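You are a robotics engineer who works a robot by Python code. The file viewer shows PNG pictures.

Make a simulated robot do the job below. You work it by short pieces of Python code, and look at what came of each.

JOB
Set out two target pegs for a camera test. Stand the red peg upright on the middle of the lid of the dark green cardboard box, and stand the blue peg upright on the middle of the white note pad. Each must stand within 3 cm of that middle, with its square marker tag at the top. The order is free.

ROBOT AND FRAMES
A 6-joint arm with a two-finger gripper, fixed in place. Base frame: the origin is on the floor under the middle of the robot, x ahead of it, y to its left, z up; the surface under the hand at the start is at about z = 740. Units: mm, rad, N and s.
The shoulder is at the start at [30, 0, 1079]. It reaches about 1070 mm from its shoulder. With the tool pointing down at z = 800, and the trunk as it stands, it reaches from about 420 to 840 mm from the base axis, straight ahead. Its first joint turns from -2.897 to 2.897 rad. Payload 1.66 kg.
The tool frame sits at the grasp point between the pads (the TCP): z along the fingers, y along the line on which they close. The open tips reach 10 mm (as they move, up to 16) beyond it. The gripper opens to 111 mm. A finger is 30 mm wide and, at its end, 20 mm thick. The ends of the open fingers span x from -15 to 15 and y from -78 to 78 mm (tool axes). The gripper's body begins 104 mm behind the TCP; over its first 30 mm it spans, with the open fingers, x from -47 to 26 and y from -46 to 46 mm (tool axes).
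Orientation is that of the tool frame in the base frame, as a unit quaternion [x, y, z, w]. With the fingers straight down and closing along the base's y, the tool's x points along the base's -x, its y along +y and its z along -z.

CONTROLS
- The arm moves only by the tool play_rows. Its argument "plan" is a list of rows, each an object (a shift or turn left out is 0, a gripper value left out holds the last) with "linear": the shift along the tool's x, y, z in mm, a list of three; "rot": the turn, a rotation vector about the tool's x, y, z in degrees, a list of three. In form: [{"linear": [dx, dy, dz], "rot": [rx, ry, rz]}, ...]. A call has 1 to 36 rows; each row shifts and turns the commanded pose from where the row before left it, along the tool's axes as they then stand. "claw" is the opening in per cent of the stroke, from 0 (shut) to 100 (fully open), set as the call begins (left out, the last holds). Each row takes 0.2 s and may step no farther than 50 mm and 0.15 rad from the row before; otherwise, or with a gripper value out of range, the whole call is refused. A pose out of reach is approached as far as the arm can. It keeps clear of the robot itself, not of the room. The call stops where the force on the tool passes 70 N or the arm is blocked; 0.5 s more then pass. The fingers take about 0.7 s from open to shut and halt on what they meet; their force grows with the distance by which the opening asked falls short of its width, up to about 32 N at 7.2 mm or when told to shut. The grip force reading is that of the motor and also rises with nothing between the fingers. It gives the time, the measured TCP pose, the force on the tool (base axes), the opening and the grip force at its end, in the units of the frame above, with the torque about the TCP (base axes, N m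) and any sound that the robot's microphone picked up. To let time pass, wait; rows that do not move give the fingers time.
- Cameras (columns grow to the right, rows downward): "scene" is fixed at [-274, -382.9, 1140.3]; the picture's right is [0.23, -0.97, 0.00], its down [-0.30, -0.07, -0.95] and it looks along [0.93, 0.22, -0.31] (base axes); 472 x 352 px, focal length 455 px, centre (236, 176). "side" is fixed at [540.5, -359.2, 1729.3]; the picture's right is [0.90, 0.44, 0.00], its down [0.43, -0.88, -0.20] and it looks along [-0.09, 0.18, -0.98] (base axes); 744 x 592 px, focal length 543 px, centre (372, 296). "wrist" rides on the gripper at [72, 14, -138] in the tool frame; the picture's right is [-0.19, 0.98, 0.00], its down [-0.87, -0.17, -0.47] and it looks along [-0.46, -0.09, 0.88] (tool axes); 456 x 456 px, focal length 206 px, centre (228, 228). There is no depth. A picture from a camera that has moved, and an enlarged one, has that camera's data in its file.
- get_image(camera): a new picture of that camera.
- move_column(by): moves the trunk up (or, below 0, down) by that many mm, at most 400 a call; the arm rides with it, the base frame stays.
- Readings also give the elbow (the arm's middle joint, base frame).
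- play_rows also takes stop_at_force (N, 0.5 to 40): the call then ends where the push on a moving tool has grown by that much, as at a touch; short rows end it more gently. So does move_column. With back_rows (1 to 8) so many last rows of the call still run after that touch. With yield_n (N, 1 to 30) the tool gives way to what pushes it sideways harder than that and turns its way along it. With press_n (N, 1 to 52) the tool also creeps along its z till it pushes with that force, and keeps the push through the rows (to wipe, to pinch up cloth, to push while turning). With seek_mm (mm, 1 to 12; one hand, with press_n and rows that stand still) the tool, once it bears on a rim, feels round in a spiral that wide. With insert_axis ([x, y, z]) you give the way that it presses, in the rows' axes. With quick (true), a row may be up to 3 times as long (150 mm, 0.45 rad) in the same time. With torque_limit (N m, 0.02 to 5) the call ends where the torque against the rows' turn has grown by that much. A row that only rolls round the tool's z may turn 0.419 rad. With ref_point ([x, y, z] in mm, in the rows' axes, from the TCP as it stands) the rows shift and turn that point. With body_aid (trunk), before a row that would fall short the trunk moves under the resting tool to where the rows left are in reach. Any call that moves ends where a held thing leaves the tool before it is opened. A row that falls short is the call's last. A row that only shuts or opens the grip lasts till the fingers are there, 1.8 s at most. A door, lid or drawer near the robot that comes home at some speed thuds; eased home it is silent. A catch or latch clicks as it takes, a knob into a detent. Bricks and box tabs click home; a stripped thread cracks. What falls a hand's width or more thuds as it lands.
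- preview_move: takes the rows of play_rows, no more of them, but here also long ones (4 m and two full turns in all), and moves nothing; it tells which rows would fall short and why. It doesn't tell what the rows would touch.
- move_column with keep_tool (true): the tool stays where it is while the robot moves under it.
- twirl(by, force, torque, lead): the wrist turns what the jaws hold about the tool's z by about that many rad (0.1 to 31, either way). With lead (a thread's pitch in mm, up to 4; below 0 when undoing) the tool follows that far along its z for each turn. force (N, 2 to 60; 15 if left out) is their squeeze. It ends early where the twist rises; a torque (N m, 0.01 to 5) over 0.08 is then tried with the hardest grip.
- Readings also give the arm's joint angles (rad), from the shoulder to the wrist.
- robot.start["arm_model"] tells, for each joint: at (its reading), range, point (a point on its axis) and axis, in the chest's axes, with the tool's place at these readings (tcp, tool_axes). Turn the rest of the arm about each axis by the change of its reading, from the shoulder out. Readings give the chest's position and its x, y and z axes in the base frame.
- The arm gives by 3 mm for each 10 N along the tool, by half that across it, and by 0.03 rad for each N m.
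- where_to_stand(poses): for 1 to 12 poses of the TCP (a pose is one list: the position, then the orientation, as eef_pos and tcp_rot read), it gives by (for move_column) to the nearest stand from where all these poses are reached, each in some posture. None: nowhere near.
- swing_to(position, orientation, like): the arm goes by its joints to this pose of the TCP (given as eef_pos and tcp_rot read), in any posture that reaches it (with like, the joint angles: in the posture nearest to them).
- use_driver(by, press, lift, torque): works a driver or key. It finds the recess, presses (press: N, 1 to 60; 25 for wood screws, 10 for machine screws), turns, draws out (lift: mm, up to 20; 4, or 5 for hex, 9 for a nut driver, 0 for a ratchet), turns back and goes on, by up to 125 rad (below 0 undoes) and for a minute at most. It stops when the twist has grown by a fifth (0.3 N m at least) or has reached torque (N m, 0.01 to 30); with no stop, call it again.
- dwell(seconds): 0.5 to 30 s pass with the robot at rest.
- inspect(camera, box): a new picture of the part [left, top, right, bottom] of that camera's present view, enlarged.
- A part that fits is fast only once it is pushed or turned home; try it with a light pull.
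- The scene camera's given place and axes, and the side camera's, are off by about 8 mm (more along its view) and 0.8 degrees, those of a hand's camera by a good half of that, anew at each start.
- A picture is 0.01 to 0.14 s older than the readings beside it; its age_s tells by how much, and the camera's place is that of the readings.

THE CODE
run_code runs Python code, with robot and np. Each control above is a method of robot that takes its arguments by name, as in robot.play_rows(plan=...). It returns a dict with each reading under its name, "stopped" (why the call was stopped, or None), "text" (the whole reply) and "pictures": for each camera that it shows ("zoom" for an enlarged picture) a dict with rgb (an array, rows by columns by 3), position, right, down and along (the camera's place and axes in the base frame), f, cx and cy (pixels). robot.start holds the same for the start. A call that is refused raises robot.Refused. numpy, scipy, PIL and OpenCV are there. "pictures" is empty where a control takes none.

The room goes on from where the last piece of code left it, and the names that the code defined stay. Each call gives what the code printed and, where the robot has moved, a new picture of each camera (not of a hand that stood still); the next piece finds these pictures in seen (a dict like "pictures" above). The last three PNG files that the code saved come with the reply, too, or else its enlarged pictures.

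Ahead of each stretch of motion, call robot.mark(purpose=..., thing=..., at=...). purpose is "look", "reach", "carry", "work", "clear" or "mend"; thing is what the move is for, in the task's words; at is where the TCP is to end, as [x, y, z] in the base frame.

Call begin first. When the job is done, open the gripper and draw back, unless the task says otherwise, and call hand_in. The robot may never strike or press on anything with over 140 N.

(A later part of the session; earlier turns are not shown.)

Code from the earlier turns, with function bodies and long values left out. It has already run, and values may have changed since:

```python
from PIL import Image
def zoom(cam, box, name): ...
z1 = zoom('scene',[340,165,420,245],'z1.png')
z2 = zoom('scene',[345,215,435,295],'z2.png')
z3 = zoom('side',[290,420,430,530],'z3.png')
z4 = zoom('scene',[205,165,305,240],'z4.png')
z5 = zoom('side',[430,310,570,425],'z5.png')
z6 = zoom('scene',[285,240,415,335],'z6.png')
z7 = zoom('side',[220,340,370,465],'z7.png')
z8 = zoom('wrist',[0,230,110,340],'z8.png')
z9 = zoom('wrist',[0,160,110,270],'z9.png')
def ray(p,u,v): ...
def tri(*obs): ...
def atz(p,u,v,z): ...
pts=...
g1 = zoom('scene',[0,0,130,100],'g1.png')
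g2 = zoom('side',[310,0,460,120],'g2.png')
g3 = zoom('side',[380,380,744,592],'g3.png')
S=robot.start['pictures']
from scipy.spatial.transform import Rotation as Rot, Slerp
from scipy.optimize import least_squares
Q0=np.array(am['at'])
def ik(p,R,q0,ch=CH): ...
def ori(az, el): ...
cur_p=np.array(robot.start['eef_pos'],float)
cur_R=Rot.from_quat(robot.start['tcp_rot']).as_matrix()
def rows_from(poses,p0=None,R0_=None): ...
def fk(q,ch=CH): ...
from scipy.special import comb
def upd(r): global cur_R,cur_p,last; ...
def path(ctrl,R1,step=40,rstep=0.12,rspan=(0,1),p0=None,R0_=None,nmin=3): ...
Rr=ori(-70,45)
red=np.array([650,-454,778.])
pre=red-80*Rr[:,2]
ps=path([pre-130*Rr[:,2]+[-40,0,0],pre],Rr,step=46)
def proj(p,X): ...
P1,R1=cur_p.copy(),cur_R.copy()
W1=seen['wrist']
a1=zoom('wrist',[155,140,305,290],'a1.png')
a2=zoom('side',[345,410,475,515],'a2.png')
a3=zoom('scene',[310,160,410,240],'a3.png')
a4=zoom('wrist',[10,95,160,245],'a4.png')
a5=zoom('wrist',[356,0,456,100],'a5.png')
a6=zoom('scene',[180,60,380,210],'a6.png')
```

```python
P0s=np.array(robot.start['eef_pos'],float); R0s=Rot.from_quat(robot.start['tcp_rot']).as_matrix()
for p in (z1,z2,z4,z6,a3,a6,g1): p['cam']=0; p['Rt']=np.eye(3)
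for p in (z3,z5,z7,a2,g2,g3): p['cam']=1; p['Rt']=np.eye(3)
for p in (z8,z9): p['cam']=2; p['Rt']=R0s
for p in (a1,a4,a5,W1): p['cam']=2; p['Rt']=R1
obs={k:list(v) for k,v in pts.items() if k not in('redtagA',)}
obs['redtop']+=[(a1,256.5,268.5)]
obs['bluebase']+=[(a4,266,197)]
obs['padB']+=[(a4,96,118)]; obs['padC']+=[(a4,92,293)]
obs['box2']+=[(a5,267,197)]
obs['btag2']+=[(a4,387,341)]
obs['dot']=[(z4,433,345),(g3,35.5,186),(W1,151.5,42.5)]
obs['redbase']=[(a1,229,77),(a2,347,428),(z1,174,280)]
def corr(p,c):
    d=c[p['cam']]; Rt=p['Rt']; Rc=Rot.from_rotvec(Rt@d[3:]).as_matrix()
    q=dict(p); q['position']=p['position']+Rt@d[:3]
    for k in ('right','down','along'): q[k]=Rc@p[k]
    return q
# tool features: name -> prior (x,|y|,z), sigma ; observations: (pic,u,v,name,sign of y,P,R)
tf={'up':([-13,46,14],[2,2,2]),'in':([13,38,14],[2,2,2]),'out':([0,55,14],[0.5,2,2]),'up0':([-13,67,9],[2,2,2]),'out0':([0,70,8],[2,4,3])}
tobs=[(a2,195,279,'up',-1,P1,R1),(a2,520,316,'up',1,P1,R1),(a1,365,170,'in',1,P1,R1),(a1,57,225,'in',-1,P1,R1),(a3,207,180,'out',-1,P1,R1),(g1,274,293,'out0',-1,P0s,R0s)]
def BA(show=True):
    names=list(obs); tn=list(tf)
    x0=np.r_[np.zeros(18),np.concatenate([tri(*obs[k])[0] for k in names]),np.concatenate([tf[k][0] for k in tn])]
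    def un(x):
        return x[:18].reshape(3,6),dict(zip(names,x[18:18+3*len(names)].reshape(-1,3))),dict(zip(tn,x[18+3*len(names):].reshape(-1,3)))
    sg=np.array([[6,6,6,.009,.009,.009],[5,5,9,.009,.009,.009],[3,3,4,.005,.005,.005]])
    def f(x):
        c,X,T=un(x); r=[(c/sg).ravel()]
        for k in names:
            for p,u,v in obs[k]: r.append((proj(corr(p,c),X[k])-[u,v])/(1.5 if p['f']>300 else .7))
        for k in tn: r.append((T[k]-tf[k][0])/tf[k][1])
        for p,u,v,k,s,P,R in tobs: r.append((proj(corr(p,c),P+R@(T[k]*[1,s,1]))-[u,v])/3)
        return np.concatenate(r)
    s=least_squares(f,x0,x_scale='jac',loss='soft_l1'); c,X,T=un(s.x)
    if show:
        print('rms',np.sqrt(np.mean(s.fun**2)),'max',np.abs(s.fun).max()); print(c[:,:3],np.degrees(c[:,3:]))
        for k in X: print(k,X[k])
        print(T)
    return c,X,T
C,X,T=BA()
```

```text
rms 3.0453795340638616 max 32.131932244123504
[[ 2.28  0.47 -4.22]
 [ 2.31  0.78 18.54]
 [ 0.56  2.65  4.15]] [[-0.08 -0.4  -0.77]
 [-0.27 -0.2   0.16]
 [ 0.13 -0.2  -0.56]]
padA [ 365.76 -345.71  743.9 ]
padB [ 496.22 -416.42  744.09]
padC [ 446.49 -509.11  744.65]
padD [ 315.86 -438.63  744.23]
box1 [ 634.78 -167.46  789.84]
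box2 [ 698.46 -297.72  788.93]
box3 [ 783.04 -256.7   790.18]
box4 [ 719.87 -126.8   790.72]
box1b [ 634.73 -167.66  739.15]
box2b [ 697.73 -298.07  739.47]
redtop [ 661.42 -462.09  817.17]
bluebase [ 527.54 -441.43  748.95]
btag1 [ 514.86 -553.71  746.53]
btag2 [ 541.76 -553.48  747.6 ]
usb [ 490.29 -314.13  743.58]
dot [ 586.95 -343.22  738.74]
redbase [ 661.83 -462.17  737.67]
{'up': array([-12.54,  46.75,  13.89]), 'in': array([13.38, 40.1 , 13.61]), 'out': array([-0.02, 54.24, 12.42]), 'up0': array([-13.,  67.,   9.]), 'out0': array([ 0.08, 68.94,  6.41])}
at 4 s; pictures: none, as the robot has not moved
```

```python
def resid():
    for k in obs: print(k,[np.round(proj(corr(p,C),X[k])-[u,v],1).tolist() for p,u,v in obs[k]])
    for p,u,v,k,s,P,R in tobs: print(k,s,proj(corr(p,C),P+R@(T[k]*[1,s,1]))-[u,v])
resid()
obs.pop('usb')
C,X,T=BA()
print('in tool frame',R1.T@((X['redtop']+X['redbase'])/2-P1))
```

```text
padA [[0.0, 0.7], [0.1, -0.6], [-0.5, 1.4]]
padB [[-1.6, 0.4], [-0.5, 0.4], [0.1, 0.5], [0.1, 0.2]]
padC [[-0.3, -0.5], [-0.8, -0.0], [0.1, -0.0], [0.3, -0.4]]
padD [[-0.6, 0.3], [1.0, 0.5], [-1.2, -0.5]]
box1 [[0.3, 0.1], [0.1, -0.2]]
box2 [[-1.1, -0.2], [0.8, -0.1], [-0.2, 0.0]]
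box3 [[-0.4, -0.0], [-0.1, 0.2]]
box4 [[-0.2, -0.0], [-0.0, 0.1]]
box1b [[-0.1, -0.0], [-0.0, 0.1]]
box2b [[0.5, 0.0], [0.1, -0.3]]
redtop [[1.0, 1.0], [0.1, -0.6], [0.4, 0.7], [0.1, 0.5]]
bluebase [[0.1, -0.3], [-0.2, -0.3], [0.0, -1.0], [0.4, 0.1]]
btag1 [[0.3, -0.2], [-0.3, -0.1], [0.7, 0.1]]
btag2 [[0.2, -0.6], [0.2, 0.0], [-0.4, -0.7], [-0.0, -0.6]]
usb [[-0.9, 0.0], [1.0, 1.0]]
dot [[48.2, -3.6], [-1.2, 24.9], [-0.1, -0.9]]
redbase [[0.0, 0.7], [0.1, 0.1], [-0.7, 0.9]]
up -1 [1.33 0.34]
up 1 [0.81 0.1 ]
in 1 [0.19 1.14]
in -1 [ 0.71 -1.26]
out -1 [0.75 1.34]
out0 -1 [0.25 0.57]
rms 3.0741862155840987 max 32.000529036793445
[[ 1.99  0.95 -3.32]
 [ 2.46  0.83 19.28]
 [ 0.62  2.65  4.23]] [[-0.07 -0.34 -0.82]
 [-0.27 -0.2   0.1 ]
 [ 0.13 -0.17 -0.57]]
padA [ 365.63 -345.6   743.87]
padB [ 496.13 -416.48  743.86]
padC [ 446.33 -509.22  744.41]
padD [ 315.62 -438.54  744.19]
box1 [ 635.15 -167.38  789.53]
box2 [ 698.77 -297.82  788.48]
box3 [ 783.52 -256.84  789.68]
box4 [ 720.38 -126.74  790.32]
box1b [ 635.09 -167.57  738.77]
box2b [ 698.04 -298.18  739.  ]
redtop [ 661.51 -462.35  816.83]
bluebase [ 527.47 -441.53  748.68]
btag1 [ 514.7  -553.9   746.25]
btag2 [ 541.65 -553.71  747.27]
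dot [ 586.91 -343.2   738.54]
redbase [ 661.92 -462.43  737.23]
{'up': array([-12.68,  46.78,  13.98]), 'in': array([13.53, 40.08, 13.66]), 'out': array([-0.01, 54.3 , 12.61]), 'up0': array([-13.,  67.,   9.]), 'out0': array([ 0.08, 68.89,  6.12])}
in tool frame [-6.77  7.38 89.18]
at 4 s; pictures: none, as the robot has not moved
```

```python
obs.pop('dot'); obs['usb']=list(pts['usb'])
C,X,T=BA()
print('in tool frame',R1.T@((X['redtop']+X['redbase'])/2-P1))
ca=corr(a1,C); cs=corr(a2,C)
print('diam',73/cs['f']*((X['redtop']-cs['position'])@cs['along']))
print('tag top',tri((ca,291,366),(cs,388,552)),tri((ca,224,373),(cs,302,497)))
print('tag low',tri((ca,208,238),(cs,300,466)))
```

```text
rms 0.4507221336418645 max 2.039200777821425
[[ 2.36  0.8  -3.71]
 [ 2.1   0.4  18.35]
 [ 0.34  2.7   4.4 ]] [[-0.14 -0.36 -0.76]
 [-0.25 -0.21  0.18]
 [ 0.15 -0.2  -0.56]]
padA [ 365.8  -345.73  743.86]
padB [ 496.35 -416.54  744.15]
padC [ 446.61 -509.14  744.73]
padD [ 315.97 -438.67  744.25]
box1 [ 634.75 -167.38  789.5 ]
box2 [ 698.28 -297.93  789.12]
box3 [ 783.08 -256.61  789.82]
box4 [ 719.87 -126.66  790.27]
box1b [ 634.71 -167.58  738.78]
box2b [ 697.75 -298.01  739.2 ]
redtop [ 661.4  -462.05  817.21]
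bluebase [ 527.63 -441.46  749.03]
btag1 [ 514.93 -553.68  746.62]
btag2 [ 541.83 -553.45  747.7 ]
redbase [ 661.81 -462.14  737.76]
usb [ 490.32 -314.16  743.62]
{'up': array([-12.53,  46.74,  13.9 ]), 'in': array([13.3 , 40.02, 13.59]), 'out': array([-0.01, 54.21, 12.35]), 'up0': array([-13.,  67.,   9.]), 'out0': array([ 0.13, 68.65,  6.65])}
in tool frame [-6.87  7.38 88.64]
diam 21.10277498161852
tag top (array([ 672.96, -475.05,  850.93]), array([0.17, 0.17])) (array([ 646.11, -472.35,  851.41]), array([1.07, 1.07]))
tag low (array([ 646.92, -471.33,  801.25]), array([0.43, 0.43]))
at 4 s; pictures: none, as the robot has not moved
```

```python
red=np.array([661.6,-462.1,775.])+3*Rr[:,2]
ps=path([red-45*Rr[:,2],red],Rr,step=22)
robot.mark(purpose='reach',thing='red peg',at=[float(v) for v in red])
upd(robot.play_rows(plan=rows_from(ps)))
print(red, np.degrees(Rot.from_matrix(cur_R.T@Rr).as_rotvec()))
b1=zoom('wrist',[140,130,320,370],'b1.png')
b2=zoom('side',[345,430,475,535],'b2.png')
b3=zoom('scene',[310,160,410,240],'b3.png')
```

```text
{'stopped': None, 'time': 5.7, 'eef_pos': [659.9, -463.4, 772.1], 'tcp_rot': [0.529, 0.757, -0.221, 0.312], 'contact_force': [-0.2, 0.5, 1.1], 'moment': [-0.05, 0.03, -0.02], 'opening': 72.3, 'grasp_force': 1.1, 'joint angles': [0.48, 1.155, 0.0, 2.524, -0.595, 1.023, 0.911], 'chest position': [1.2, 0.4, 1078.2]}
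[ 662.33 -464.09  772.88] [-0.18 -0.02  0.18]
b1.png (456, 456, 3) {'position': array([ 622.9, -320.5,  818.4]), 'right': array([0.97, 0.21, 0.13]), 'down': array([-0.06, -0.32,  0.95]), 'along': array([ 0.24, -0.93, -0.29]), 'f': 390.5, 'cx': 224.2, 'cy': 186.2, 'age_s': 0.082}
b2.png (592, 744, 3) {'position': array([ 540.5, -359.2, 1729.3]), 'right': array([0.9 , 0.44, 0.  ]), 'down': array([ 0.43, -0.88, -0.2 ]), 'along': array([-0.09,  0.18, -0.98]), 'f': 3062.5, 'cx': 157.8, 'cy': -755.5, 'age_s': 0.085}
b3.png (352, 472, 3) {'position': array([-274. , -382.9, 1140.3]), 'right': array([ 0.23, -0.97,  0.  ]), 'down': array([-0.3 , -0.07, -0.95]), 'along': array([ 0.93,  0.22, -0.31]), 'f': 2002.1, 'cx': -309.6, 'cy': 70.4, 'age_s': 0.1}
at 6 s; pictures: scene, wrist, side, b1.png, b2.png, b3.png
```

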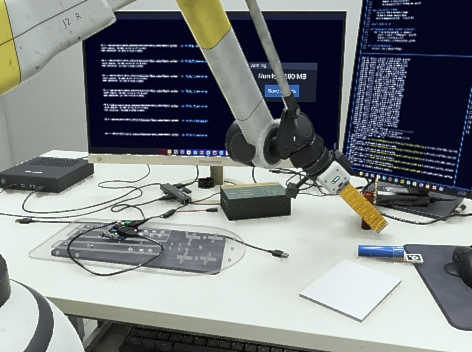

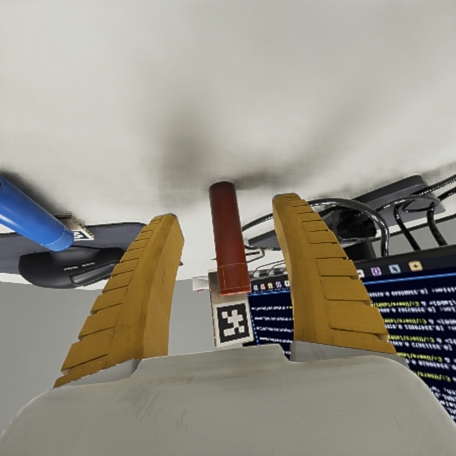

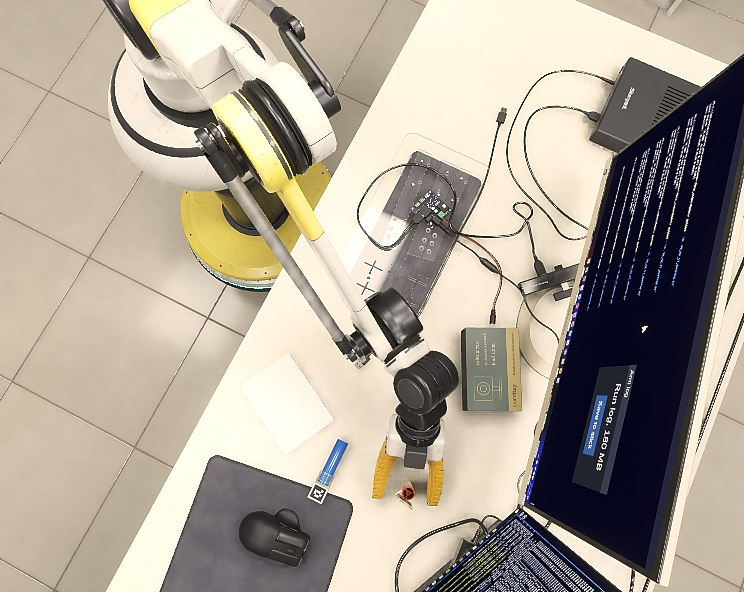

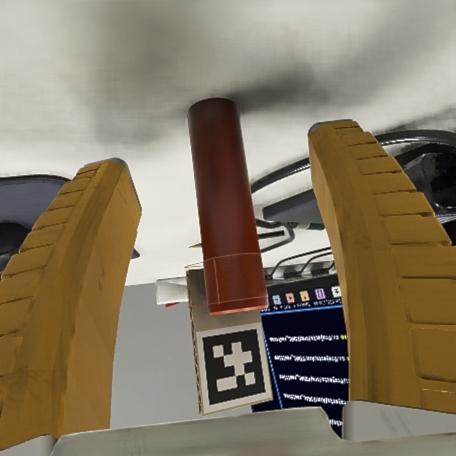

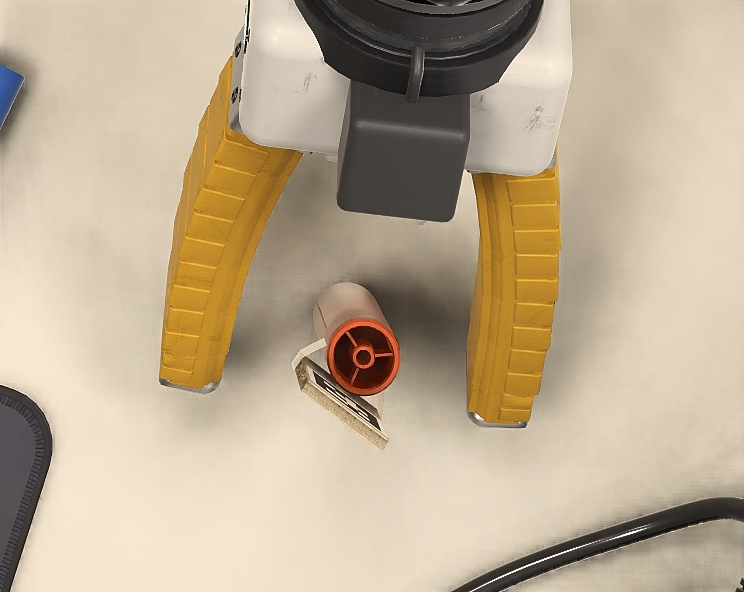

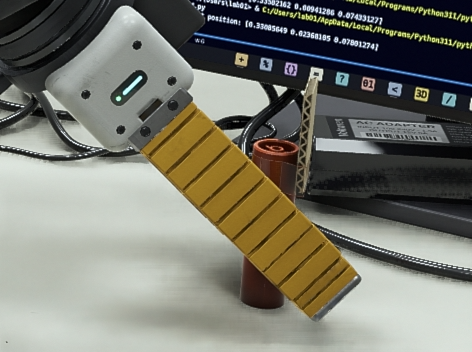

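```python
P2,R2=cur_p.copy(),cur_R.copy()
b1['cam']=2;b1['Rt']=R2
for p,c in ((b2,1),(b3,0)): p['cam']=c;p['Rt']=np.eye(3)
upd(robot.play_rows(plan=[{'linear':[0,1.5,0]},{},{},{},{}],claw=13))
P3,R3=cur_p.copy(),cur_R.copy()
def zz(cam,box,name):
    r = robot.inspect(camera=cam, box=[int(v) for v in box]); p=r['pictures']['zoom']; Image.fromarray(p['rgb']).save(name)
    p['cam']={'scene':0,'side':1,'wrist':2}[cam]; p['Rt']=cur_R.copy() if cam=='wrist' else np.eye(3)
    return p
c1=zz('wrist',[140,130,320,370],'c1.png')
c2=zz('side',[345,430,475,535],'c2.png')
c3=zz('scene',[310,160,410,240],'c3.png')
```

```text
{'stopped': None, 'time': 6.9, 'eef_pos': [662.0, -463.0, 771.7], 'tcp_rot': [0.529, 0.757, -0.22, 0.314], 'contact_force': [-0.9, -0.2, 0.3], 'moment': [0.01, -0.02, 0.0], 'opening': 18.8, 'grasp_force': 14.7, 'joint angles': [0.478, 1.157, 0.0, 2.517, -0.597, 1.023, 0.915], 'chest position': [1.0, 0.6, 1078.2]}
at 7 s; pictures: scene, wrist, side, c1.png, c2.png, c3.png
```

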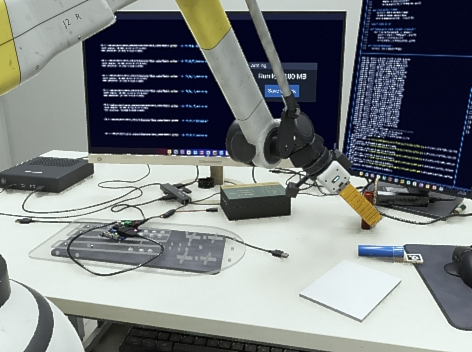

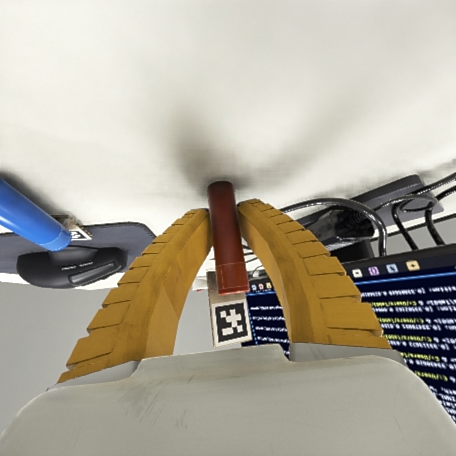

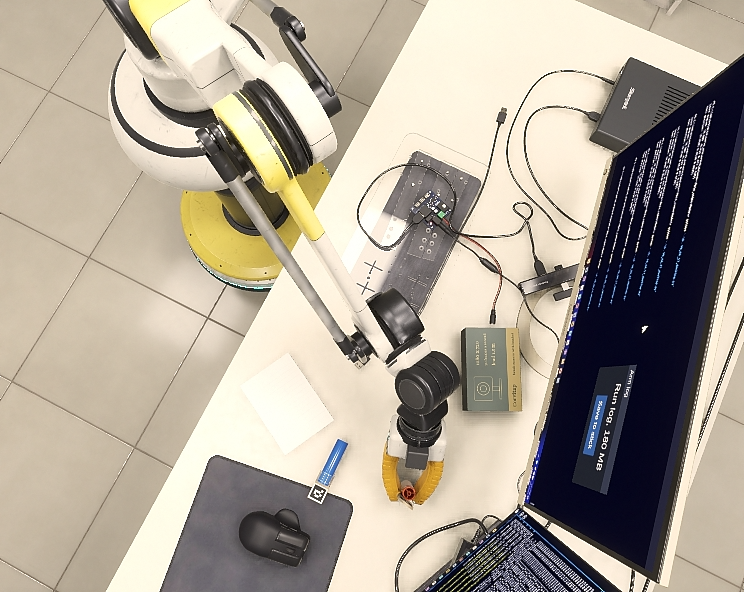

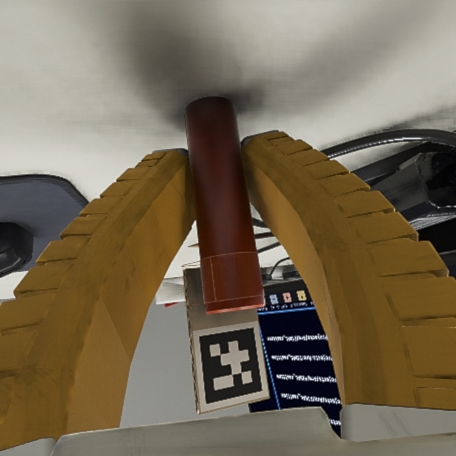

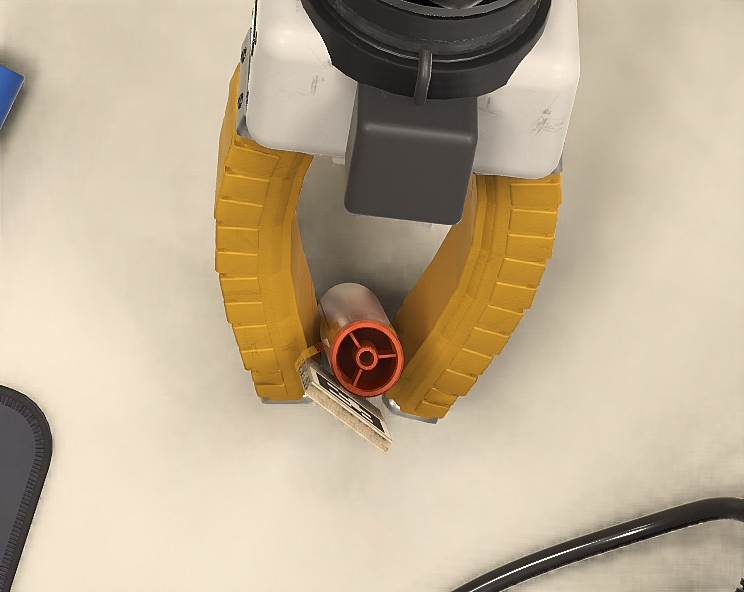

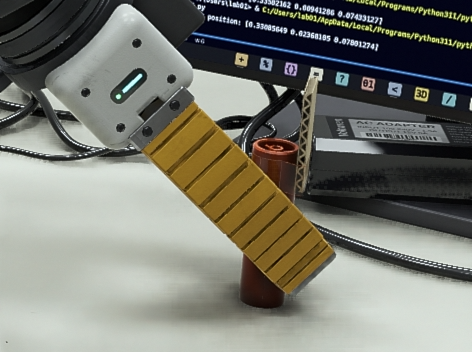

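```python
boxc=np.mean([X[k] for k in ('box1','box2','box3','box4')],axis=0); print(boxc)
Rb=Rot.from_rotvec([0,0,np.radians(20)]).as_matrix()@R3
base_t=R3.T@(np.array([662.3,-462.1,738.0])-P3)
place=boxc-Rb@base_t; print(place)
ps=path([cur_p+[0,0,120],place+[0,0,80],place+[0,0,12]],Rb,step=36)
print(len(ps), robot.preview_move(plan=rows_from(ps))['text'])
robot.mark(purpose='carry',thing='red peg',at=[float(v) for v in place])
upd(robot.play_rows(plan=rows_from(ps)))
print(np.degrees(Rot.from_matrix(cur_R.T@Rb).as_rotvec()))
d1=zz('wrist',[140,130,320,370],'d1.png')
d2=zz('side',[430,315,560,420],'d2.png')
d3=zz('scene',[205,125,305,205],'d3.png')
```

```text
[ 708.99 -212.14  789.68]
[ 709.02 -213.09  823.38]
13 every row is in reach
{'stopped': None, 'time': 10.1, 'eef_pos': [709.7, -215.7, 837.7], 'tcp_rot': [0.393, 0.836, -0.161, 0.347], 'contact_force': [0.5, 0.1, -0.4], 'moment': [0.03, 0.0, 0.0], 'opening': 18.6, 'grasp_force': 14.4, 'joint angles': [0.14, 0.904, 0.0, 2.602, -0.59, 1.018, 0.911], 'chest position': [1.0, 0.5, 1078.2]}
[-0.07 -0.1  -0.43]
at 10 s; pictures: scene, wrist, side, d1.png, d2.png, d3.png
```

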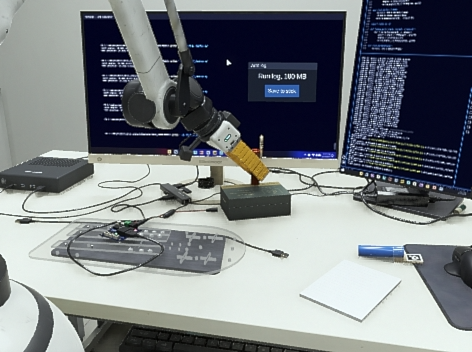

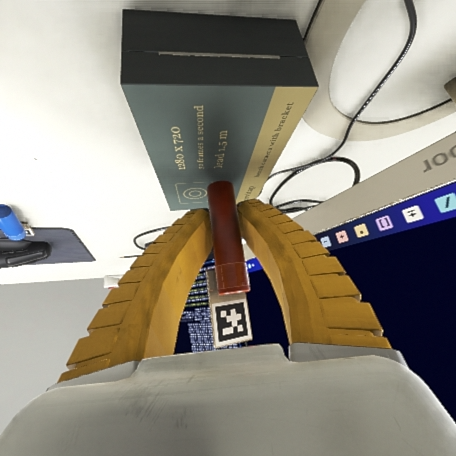

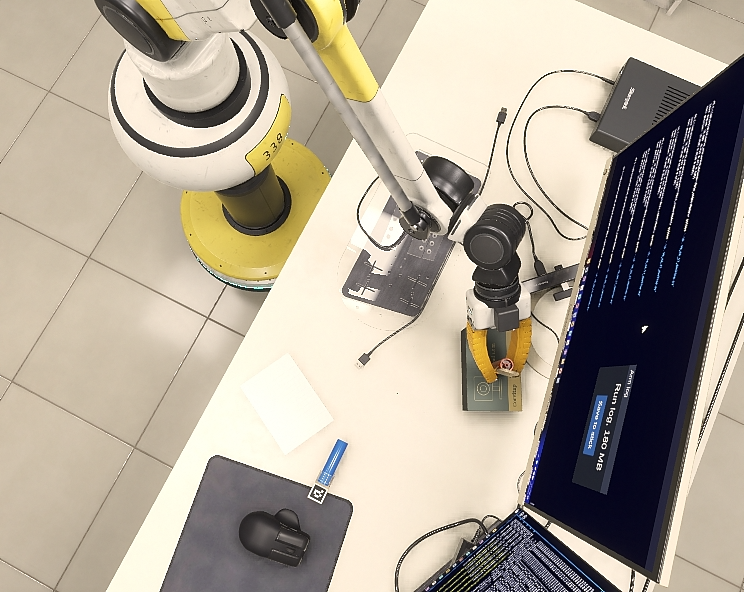

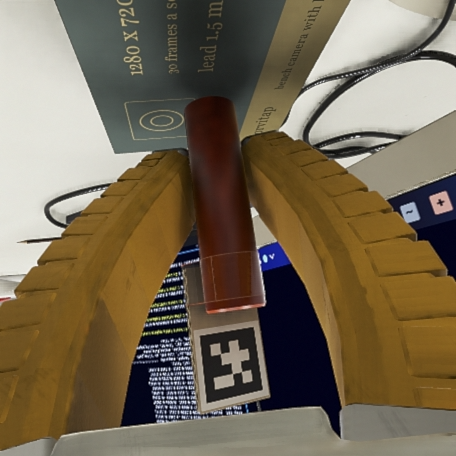

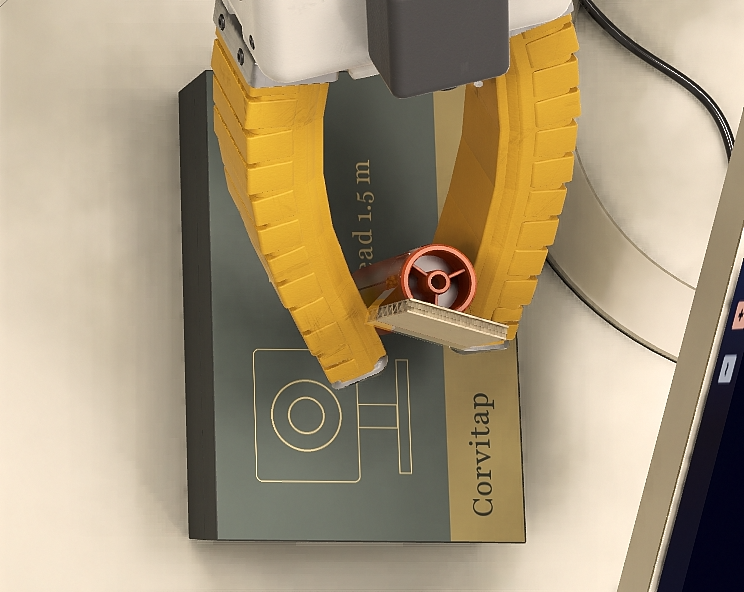

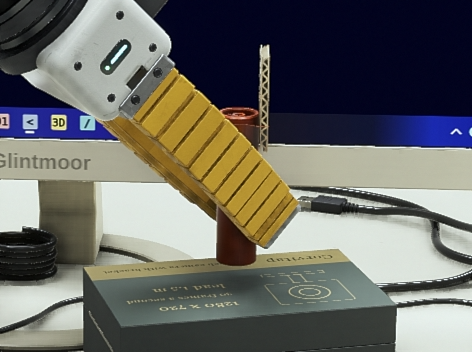

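```python
W4=seen['wrist']; W4['cam']=2; W4['Rt']=cur_R.copy()
print([proj(corr(W4,C),X[k]) for k in ('box1','box2','box4','box1b')])
zs=np.cumsum([4,4,2.5,1.5,1,1,0.8,0.8,0.7,0.7])
ps=[(cur_p+np.array([-0.7,2.6,0])*min(1,z/8)-[0,0,z],cur_R) for z in zs]
r=robot.play_rows(plan=rows_from(ps),stop_at_force=3); upd(r); print(r['text'])
e1=zz('wrist',[140,130,320,370],'e1.png')
e3=zz('scene',[205,125,305,205],'e3.png')
```

```text
[array([122.02,  83.27]), array([171.65, 211.19]), array([321.39,  87.95]), array([124.12,   9.65])]
{'stopped': "stopped in row 9: the force on the tool changed by as much as was asked; the commanded pose now lies on the row's line, as far along as the tool got", 'time': 12.3, 'eef_pos': [709.6, -211.2, 823.0], 'tcp_rot': [0.393, 0.837, -0.159, 0.347], 'contact_force': [0.3, 0.1, 1.5], 'moment': [0.0, -0.01, 0.04], 'opening': 19.0, 'grasp_force': 14.8, 'joint angles': [0.136, 0.935, 0.0, 2.628, -0.592, 1.019, 0.915], 'chest position': [1.0, 0.5, 1078.2]}
time: 12.3
eef_pos: [709.6, -211.2, 823.0]
tcp_rot: [0.393, 0.837, -0.159, 0.347]
contact_force: [0.3, 0.1, 1.5]
moment: [0.0, -0.01, 0.04]
opening: 19.0
grasp_force: 14.8
joint angles: [0.136, 0.935, 0.0, 2.628, -0.592, 1.019, 0.915]
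elbow: [330.2, -40.6, 1299.3]
joints allow a turn about the tool's z of: [2.094, -3.84]
trunk travel left (down, up): [-76.0, 514.0]
chest position: [1.0, 0.5, 1078.2]
chest axes: [[1.0, 0.0, 0.0], [0.0, 1.0, 0.0], [0.0, 0.0, 1.0]]
stopped in row 9: the force on the tool changed by as much as was asked; the commanded pose now lies on the row's line, as far along as the tool got
at 12 s; pictures: scene, wrist, side, e1.png, e3.png
```

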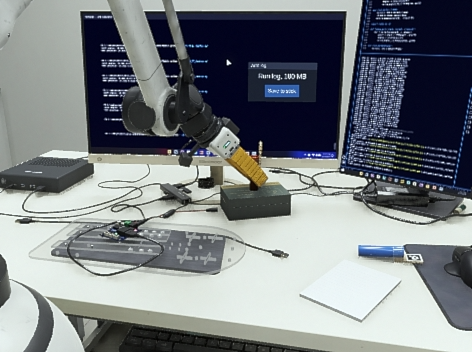

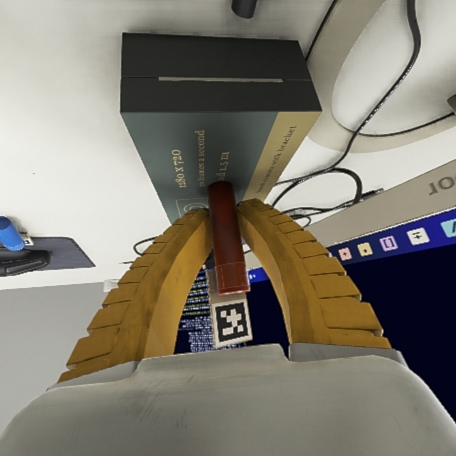

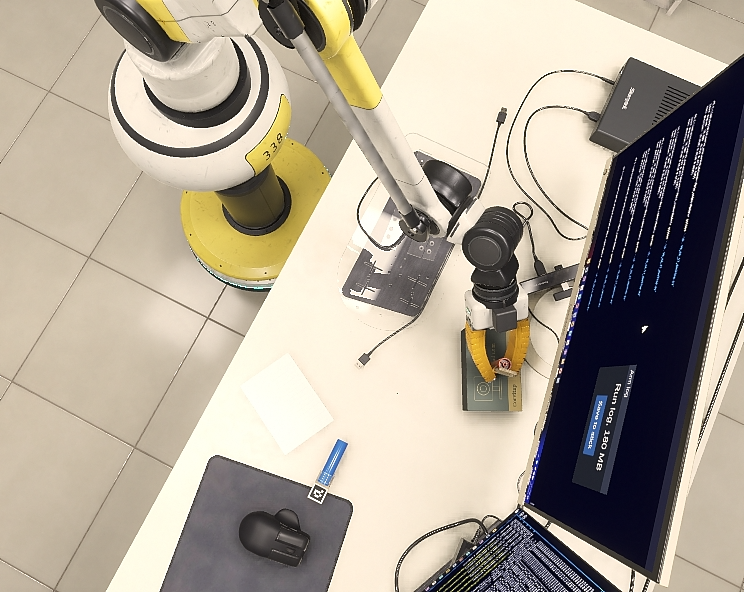

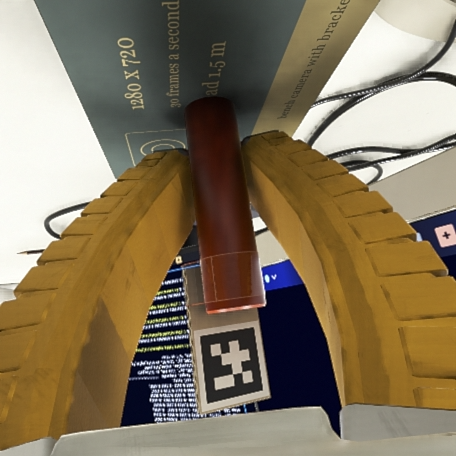

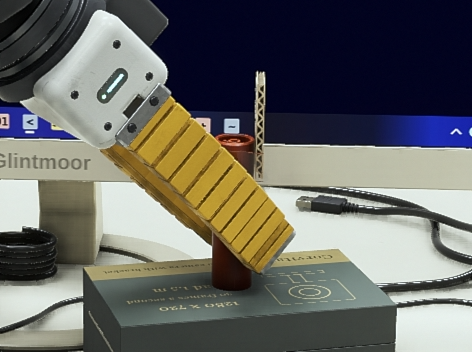

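```python
def onx(p,u,v,x,P,R):
    o,d=ray(corr(p,C),u,v); o=R.T@(o-P); d=R.T@d
    return o+d*(x-o[0])/d[0]
print('closed',onx(c2,386,404,-13,P3,R3),onx(c2,436,422,-13,P3,R3),onx(c2,260,402,-13,P3,R3),onx(c1,243,139,13,P3,R3),onx(c1,279,131,13,P3,R3),onx(c1,187,151,13,P3,R3))
print('inner edge',onx(c1,247,165,14,P3,R3),onx(c1,290,235,14,P3,R3),onx(c1,325,300,14,P3,R3))
print('open65',onx(b2,472,420,-13,P2,R2),onx(b2,526,428,-13,P2,R2),onx(b2,215,390,-13,P2,R2))
bb=X['bluebase']; te=(X['btag1']+X['btag2'])/2
ax=te+[0,0,10.5]-bb; ax/=np.linalg.norm(ax); print(ax,np.degrees(np.arcsin(ax[2])))
cs=corr(z3,C); print('axis from side',atz(cs,282,115,749),atz(cs,175,338,755))
print('mouse',atz(corr({**S['side'],'cam':1,'Rt':np.eye(3)},C),288,510,750),atz(corr({**S['side'],'cam':1,'Rt':np.eye(3)},C),272,538,780))
blue=bb+38*ax+[0,0,3]
for el in (116,118,120):
    for d in ([0,0,0],[0,-10,50],[0,0,100],[0,40,150]):
        print(el,d,*ik(blue+d,ori(-90,el),Q0))
```

```text
closed [-13.    11.74  13.54] [-13.    27.69  19.45] [-13.   -25.98  19.56] [13.   13.71 12.08] [13.   28.26 14.13] [13.   -8.78  9.37]
inner edge [ 14.    14.19 -14.27] [ 14.    22.52 -56.42] [ 14.    25.97 -78.22]
open65 [-13.    40.42  16.91] [-13.    56.97  17.75] [-13.   -37.88  16.81]
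[ 0.01 -1.    0.08] 4.402964518110512
axis from side [ 527.66 -441.56  749.  ] [ 528.37 -519.84  755.  ]
mouse [ 494.57 -587.47  750.  ] [ 492.88 -631.48  780.  ]
116 [0, 0, 0] [0.87 1.39 0.   2.07 0.3  1.91 0.75] 1.8607392153113515e-13
116 [0, -10, 50] [0.88 1.32 0.   1.99 0.3  1.92 0.74] 1.2526158532054193e-13
116 [0, 0, 100] [0.87 1.21 0.   1.96 0.3  1.91 0.75] 1.6327696212994737e-13
116 [0, 40, 150] [0.84 1.04 0.   1.98 0.32 1.9  0.79] 2.702238812785689e-13
118 [0, 0, 0] [0.88 1.42 0.   2.05 0.33 1.94 0.76] 2.584204640427618e-13
118 [0, -10, 50] [0.88 1.35 0.   1.97 0.32 1.94 0.75] 4.7423962954451566e-12
118 [0, 0, 100] [0.88 1.24 0.   1.94 0.33 1.94 0.76] 1.3533997659883207e-13
118 [0, 40, 150] [0.84 1.07 0.   1.97 0.34 1.93 0.79] 2.395549494842962e-13
120 [0, 0, 0] [0.88 1.45 0.   2.02 0.35 1.97 0.76] 2.5941538222831033e-10
120 [0, -10, 50] [0.89 1.39 0.   1.94 0.35 1.97 0.75] 1.7330209889783558e-13
120 [0, 0, 100] [0.88 1.27 0.   1.92 0.35 1.97 0.76] 2.4634576100613964e-12
120 [0, 40, 150] [0.85 1.09 0.   1.96 0.36 1.96 0.79] 2.1306969320916032e-13
at 12 s; pictures: none, as the robot has not moved
```

```python
back=cur_p-85*cur_R[:,2]+np.array([-12,0,-15])
robot.mark(purpose='clear',thing='red peg',at=[float(v) for v in back])
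upd(robot.play_rows(plan=[{},{}],claw=55))
if last['opening']>55:
    ps=path([cur_p-50*cur_R[:,2],back],cur_R,step=25)
    upd(robot.play_rows(plan=rows_from(ps)))
f1=zz('wrist',[140,100,340,300],'f1.png')
f2=zz('side',[430,315,560,420],'f2.png')
f3=zz('scene',[205,125,305,205],'f3.png')
```

```text
{'stopped': None, 'time': 13.6, 'eef_pos': [709.6, -211.2, 823.0], 'tcp_rot': [0.393, 0.837, -0.159, 0.347], 'contact_force': [-0.4, -0.4, 0.6], 'moment': [-0.05, 0.04, -0.04], 'opening': 60.5, 'grasp_force': 1.0, 'joint angles': [0.136, 0.934, 0.0, 2.628, -0.592, 1.019, 0.915], 'chest position': [1.0, 0.5, 1078.2]}
{'stopped': None, 'time': 15.0, 'eef_pos': [658.5, -165.1, 868.6], 'tcp_rot': [0.392, 0.836, -0.16, 0.349], 'contact_force': [0.6, 0.4, 0.3], 'moment': [-0.01, -0.01, 0.05], 'opening': 60.5, 'grasp_force': 1.5, 'joint angles': [0.059, 0.756, 0.0, 2.663, -0.628, 1.061, 0.986], 'chest position': [0.7, 0.6, 1078.2]}
at 15 s; pictures: scene, wrist, side, f1.png, f2.png, f3.png
```

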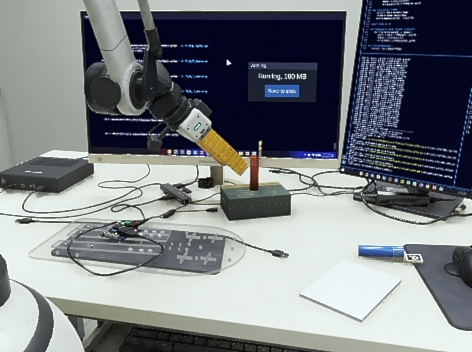

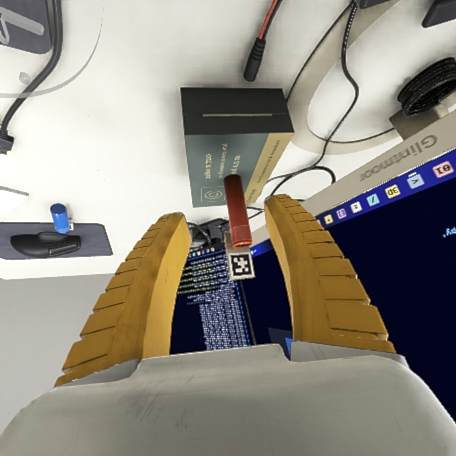

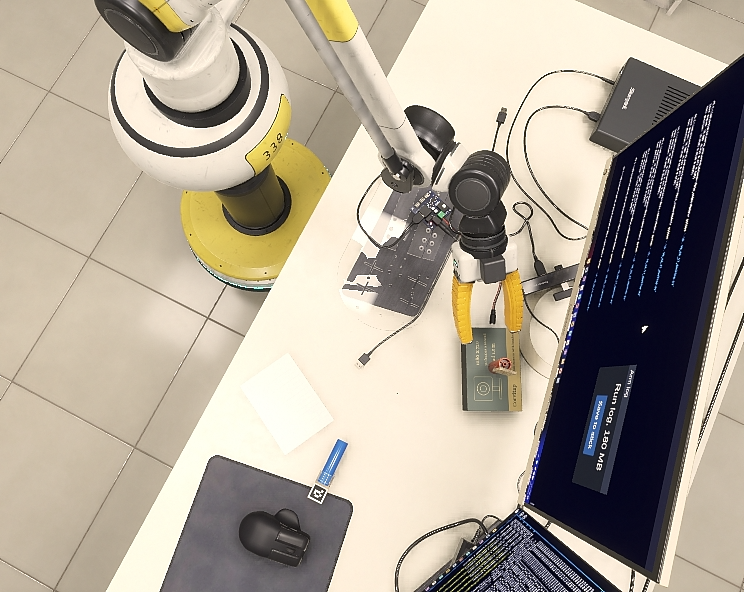

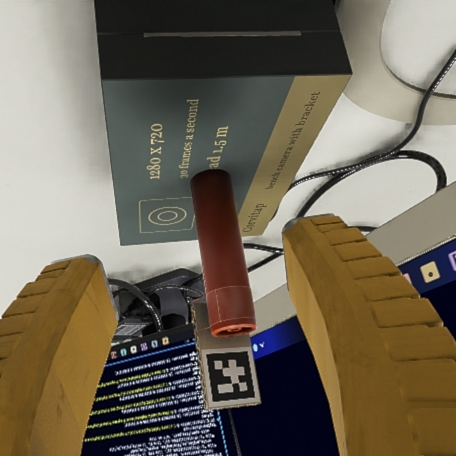

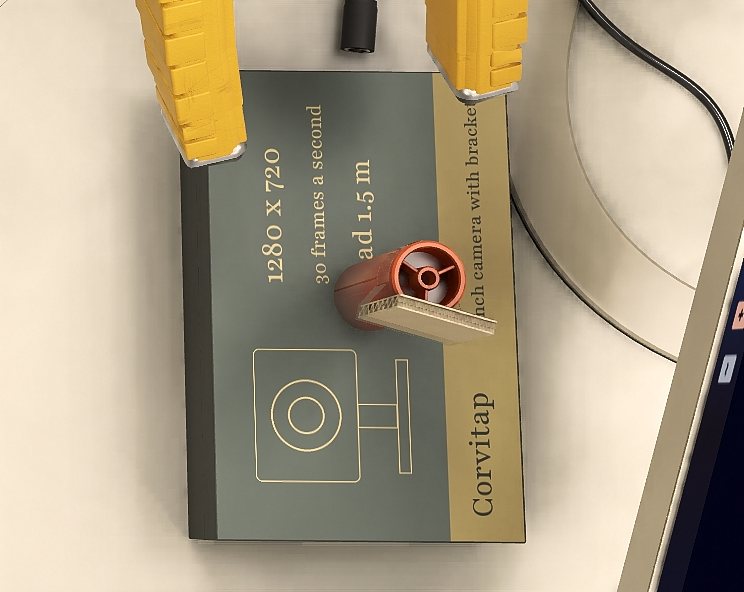

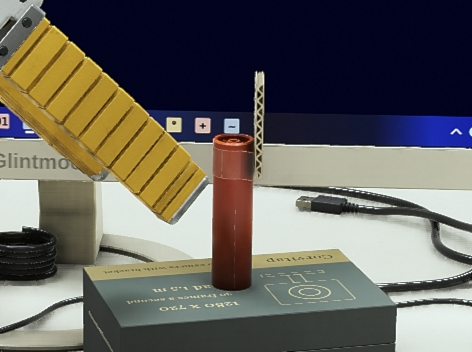

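```python
Rg=ori(-89.5,118)
blue=np.array([528.0,-487.5,761.5])
preb=blue+[0,-6,42]
ps=path([[540,-150,880],[528,-430,900],preb+[0,-4,60],preb],Rg,step=44,rstep=0.13,rspan=(0.08,0.95))
G=np.array([[x,y,z] for x in(-15,15) for y in(-52,-30,30,52) for z in(16,-20,-60,-100)]+[[x,y,z] for x in(-50,26) for y in(-50,0,50) for z in(-104,-140,-250)]+[[90,14,-138],[90,14,-165]],float)
for p,R in ps:
    g=p+G@R.T; dz=np.maximum(g[:,2]-905,0)
    print(p,round(np.sqrt(((g[:,:2]-[709,-212])**2).sum(1)+dz**2).min()),round(g[:,2].min()),ik(p,R,Q0)[0])
print(robot.preview_move(plan=rows_from(ps+[(blue,Rg)]))['text'])
```

```text
[ 649.94 -164.58  869.46] 54 847 [ 0.06  0.74  0.    2.68 -0.63  1.06  0.99]
[ 636.35 -166.26  870.98] 60 849 [ 0.06  0.72  0.    2.71 -0.63  1.06  0.98]
[ 619.61 -173.24  873.09] 65 850 [ 0.09  0.68  0.    2.72 -0.59  1.06  0.97]
[ 602.56 -187.17  875.48] 65 852 [ 0.14  0.64  0.    2.69 -0.51  1.08  0.93]
[ 587.21 -207.29  877.74] 69 853 [ 0.21  0.6   0.    2.64 -0.4   1.11  0.88]
[ 574.12 -231.99  879.57] 80 854 [ 0.29  0.58  0.    2.59 -0.3   1.15  0.82]
[ 563.2  -259.88  880.78] 99 855 [ 0.38  0.57  0.    2.53 -0.19  1.21  0.76]
[ 554.2  -289.82  881.2 ] 119 856 [ 0.47  0.59  0.    2.46 -0.1   1.28  0.7 ]
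[ 546.9  -320.88  880.65] 140 856 [ 0.55  0.64  0.    2.4  -0.01  1.36  0.67]
[ 541.06 -352.21  878.92] 164 856 [0.63 0.7  0.   2.33 0.06 1.46 0.64]
[ 536.53 -382.99  875.77] 190 854 [0.69 0.78 0.   2.26 0.12 1.55 0.63]
[ 533.12 -412.37  870.88] 215 848 [0.75 0.87 0.   2.19 0.17 1.65 0.64]
[ 530.71 -439.37  863.8 ] 240 841 [0.8  0.98 0.   2.13 0.21 1.74 0.65]
[ 529.16 -462.75  853.94] 261 831 [0.84 1.09 0.   2.06 0.25 1.82 0.68]
[ 528.34 -480.53  840.79] 278 819 [0.87 1.21 0.   1.99 0.29 1.89 0.7 ]
[ 528.05 -490.48  825.54] 288 804 [0.88 1.32 0.   1.94 0.32 1.94 0.74]
[ 528.   -493.48  812.12] 291 791 [0.89 1.36 0.   1.94 0.32 1.95 0.74]
[ 528.  -493.5  803.5] 291 782 [0.89 1.37 0.   1.95 0.32 1.95 0.74]
every row is in reach
at 15 s; pictures: scene, wrist, side
```

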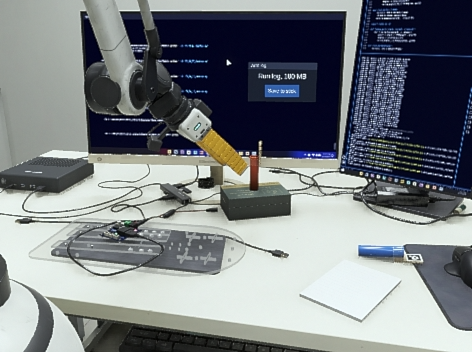

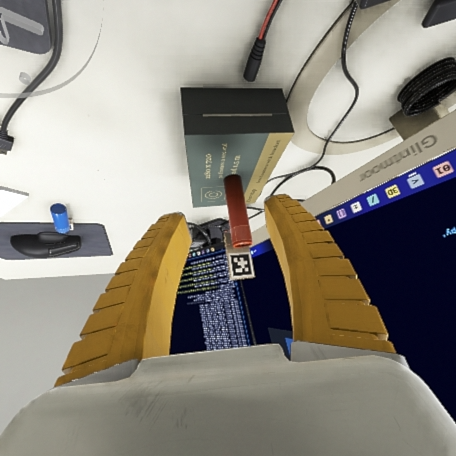

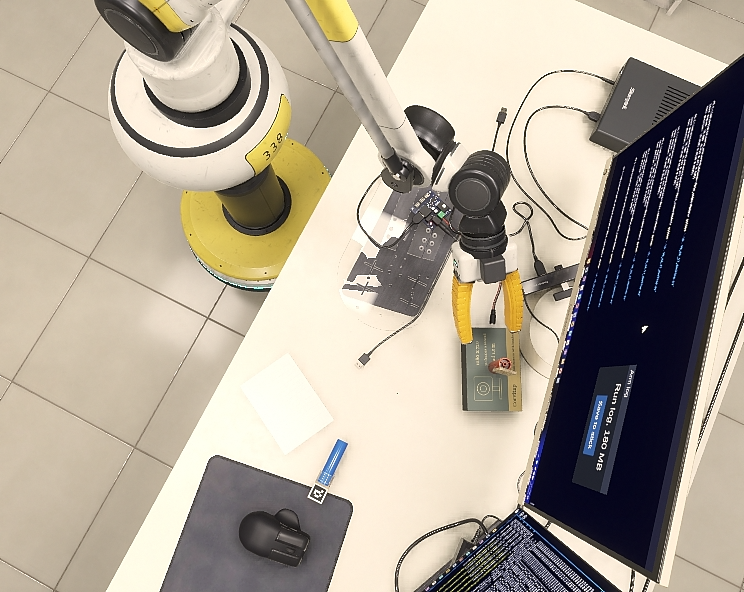

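```python
robot.mark(purpose='reach',thing='blue peg',at=[float(v) for v in blue])
upd(robot.play_rows(plan=rows_from(ps),claw=45))
print(preb,np.degrees(Rot.from_matrix(cur_R.T@Rg).as_rotvec()))
P5,R5=cur_p.copy(),cur_R.copy()
h1=zz('wrist',[150,150,320,320],'h1.png')
h2=zz('side',[270,415,400,520],'h2.png')
h3=zz('scene',[340,195,440,275],'h3.png')
```

```text
{'stopped': None, 'time': 18.9, 'eef_pos': [528.4, -495.2, 802.6], 'tcp_rot': [0.684, 0.688, 0.168, -0.174], 'contact_force': [-0.6, -0.1, -0.1], 'moment': [0.01, 0.01, 0.03], 'opening': 50.2, 'grasp_force': 1.6, 'joint angles': [0.885, 1.388, 0.0, 1.936, 0.318, 1.95, 0.744], 'chest position': [1.1, 0.3, 1078.2]}
[ 528.  -493.5  803.5] [-0.32  0.   -0.24]
at 19 s; pictures: scene, wrist, side, h1.png, h2.png, h3.png
```

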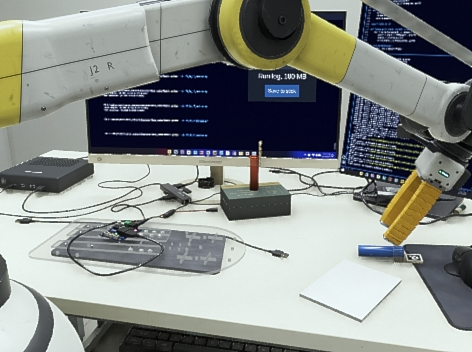

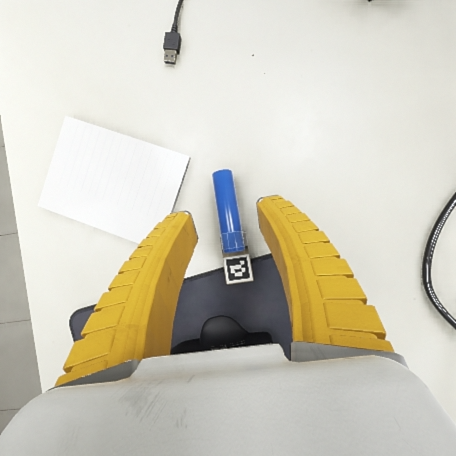

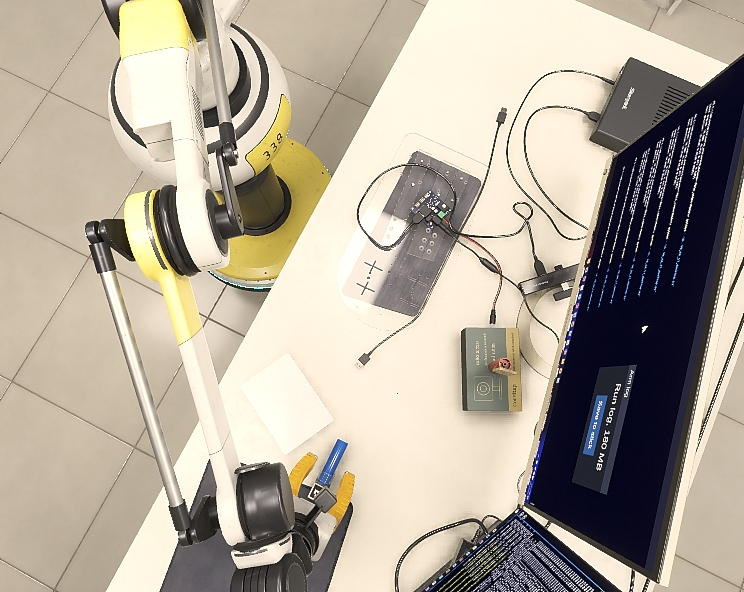

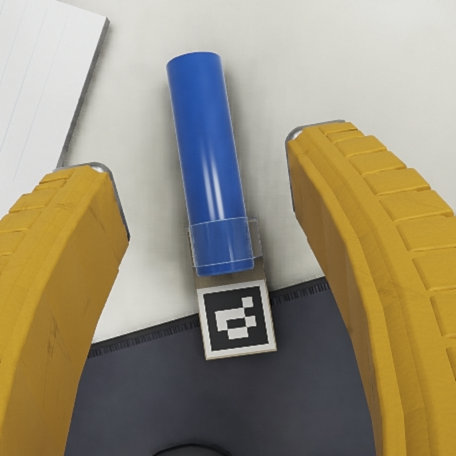

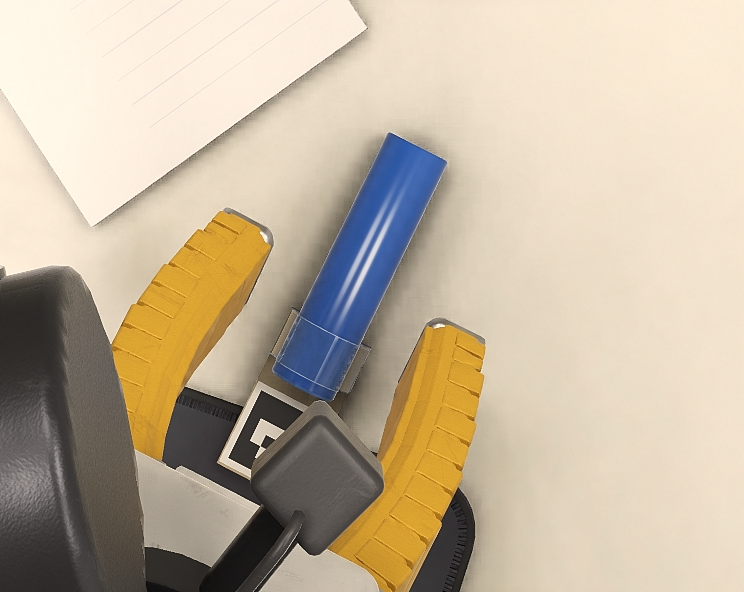

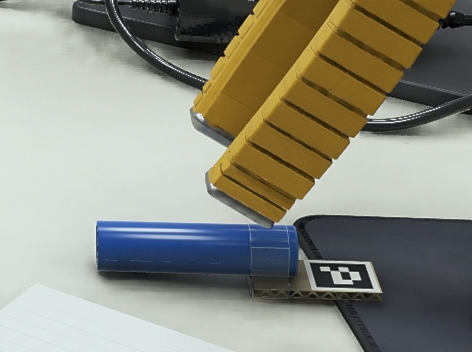

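```python
W5=seen['wrist']; W5['cam']=2; W5['Rt']=R5
obs['btag1']+=[(h1,206.5,359)]; obs['btag2']+=[(h1,276,349)]; obs['padB']+=[(h1,107,17)]
obs['padA']+=[(W5,67,116.5)]; obs['padD']+=[(W5,38,206)]
obs['box1']+=[(W4,121,84)]; obs['box4']+=[(W4,319,87)]
C,X,T=BA()
import cv2
def overlay(p,b,a,name,L=79.5,r=10.5,sc=2):
    q=corr(p,C); im=cv2.resize(p['rgb'],None,fx=sc,fy=sc,interpolation=cv2.INTER_CUBIC)
    u=np.cross(a,[0.3,0.2,0.9]);u/=np.linalg.norm(u);v=np.cross(a,u)
    for s in (0,L):
        for t in np.linspace(0,2*np.pi,30):
            cv2.circle(im,tuple(int(round(k)) for k in sc*proj(q,b+s*a+r*(u*np.cos(t)+v*np.sin(t)))),1,(255,60,0),-1)
    n=np.cross(a,b-q['position']); n/=np.linalg.norm(n)
    for s in np.linspace(0,L,20):
        for sg in (-1,1): cv2.circle(im,tuple(int(round(k)) for k in sc*proj(q,b+s*a+sg*r*n)),1,(255,60,0),-1)
    Image.fromarray(im).save(name)
bb=X['bluebase']; te=(X['btag1']+X['btag2'])/2
ax=te+[0,0,10.5]-bb; ax/=np.linalg.norm(ax); print(ax,np.degrees(np.arcsin(ax[2])))
overlay(h1,bb,ax,'o1.png'); overlay(h2,bb,ax,'o2.png',sc=1); overlay(h3,bb,ax,'o3.png')
print('tip corner',tri((corr(h1,C),288,139),(corr(h2,C),427,324),(corr(h3,C),192,113)))
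def onplane(p,u,v,n,p0):
    o,d=ray(corr(p,C),u,v); return o+d*((p0-o)@n)/(d@n)
print('low corner',onplane(h3,275,227,R5[:,1],P5-43*R5[:,1]))
```

```text
rms 0.5791715980322384 max 2.292558999903406
[[  5.68   0.66 -10.49]
 [  1.07   0.6   12.03]
 [  1.06   1.89   3.97]] [[-0.31 -0.7  -0.62]
 [-0.22 -0.28  0.32]
 [-0.02 -0.48 -0.51]]
padA [ 367.17 -345.86  742.47]
padB [ 496.93 -415.68  744.78]
padC [ 447.51 -507.76  745.35]
padD [ 317.48 -438.17  743.68]
box1 [ 633.82 -167.82  789.64]
box2 [ 697.07 -297.38  790.04]
box3 [ 781.06 -256.16  791.13]
box4 [ 718.16 -127.04  790.23]
box1b [ 633.77 -168.06  739.3 ]
box2b [ 696.59 -297.5   740.53]
redtop [ 660.68 -460.43  818.49]
bluebase [ 527.96 -440.33  749.93]
btag1 [ 515.94 -551.81  747.32]
btag2 [ 542.48 -551.37  748.85]
redbase [ 661.22 -460.51  739.55]
usb [ 490.9  -313.91  743.96]
{'up': array([-11.51,  46.46,  13.27]), 'in': array([13.24, 39.98, 13.1 ]), 'out': array([ 0.06, 53.95, 11.45]), 'up0': array([-13.,  67.,   9.]), 'out0': array([ 0.2 , 69.21, 10.1 ])}
[ 0.01 -1.    0.08] 4.445703759633465
tip corner (array([ 555.17, -478.36,  802.73]), array([1.41, 1.66, 2.72]))
low corner [ 485.34 -503.1   786.07]
at 19 s; pictures: o1.png, o2.png, o3.png
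```

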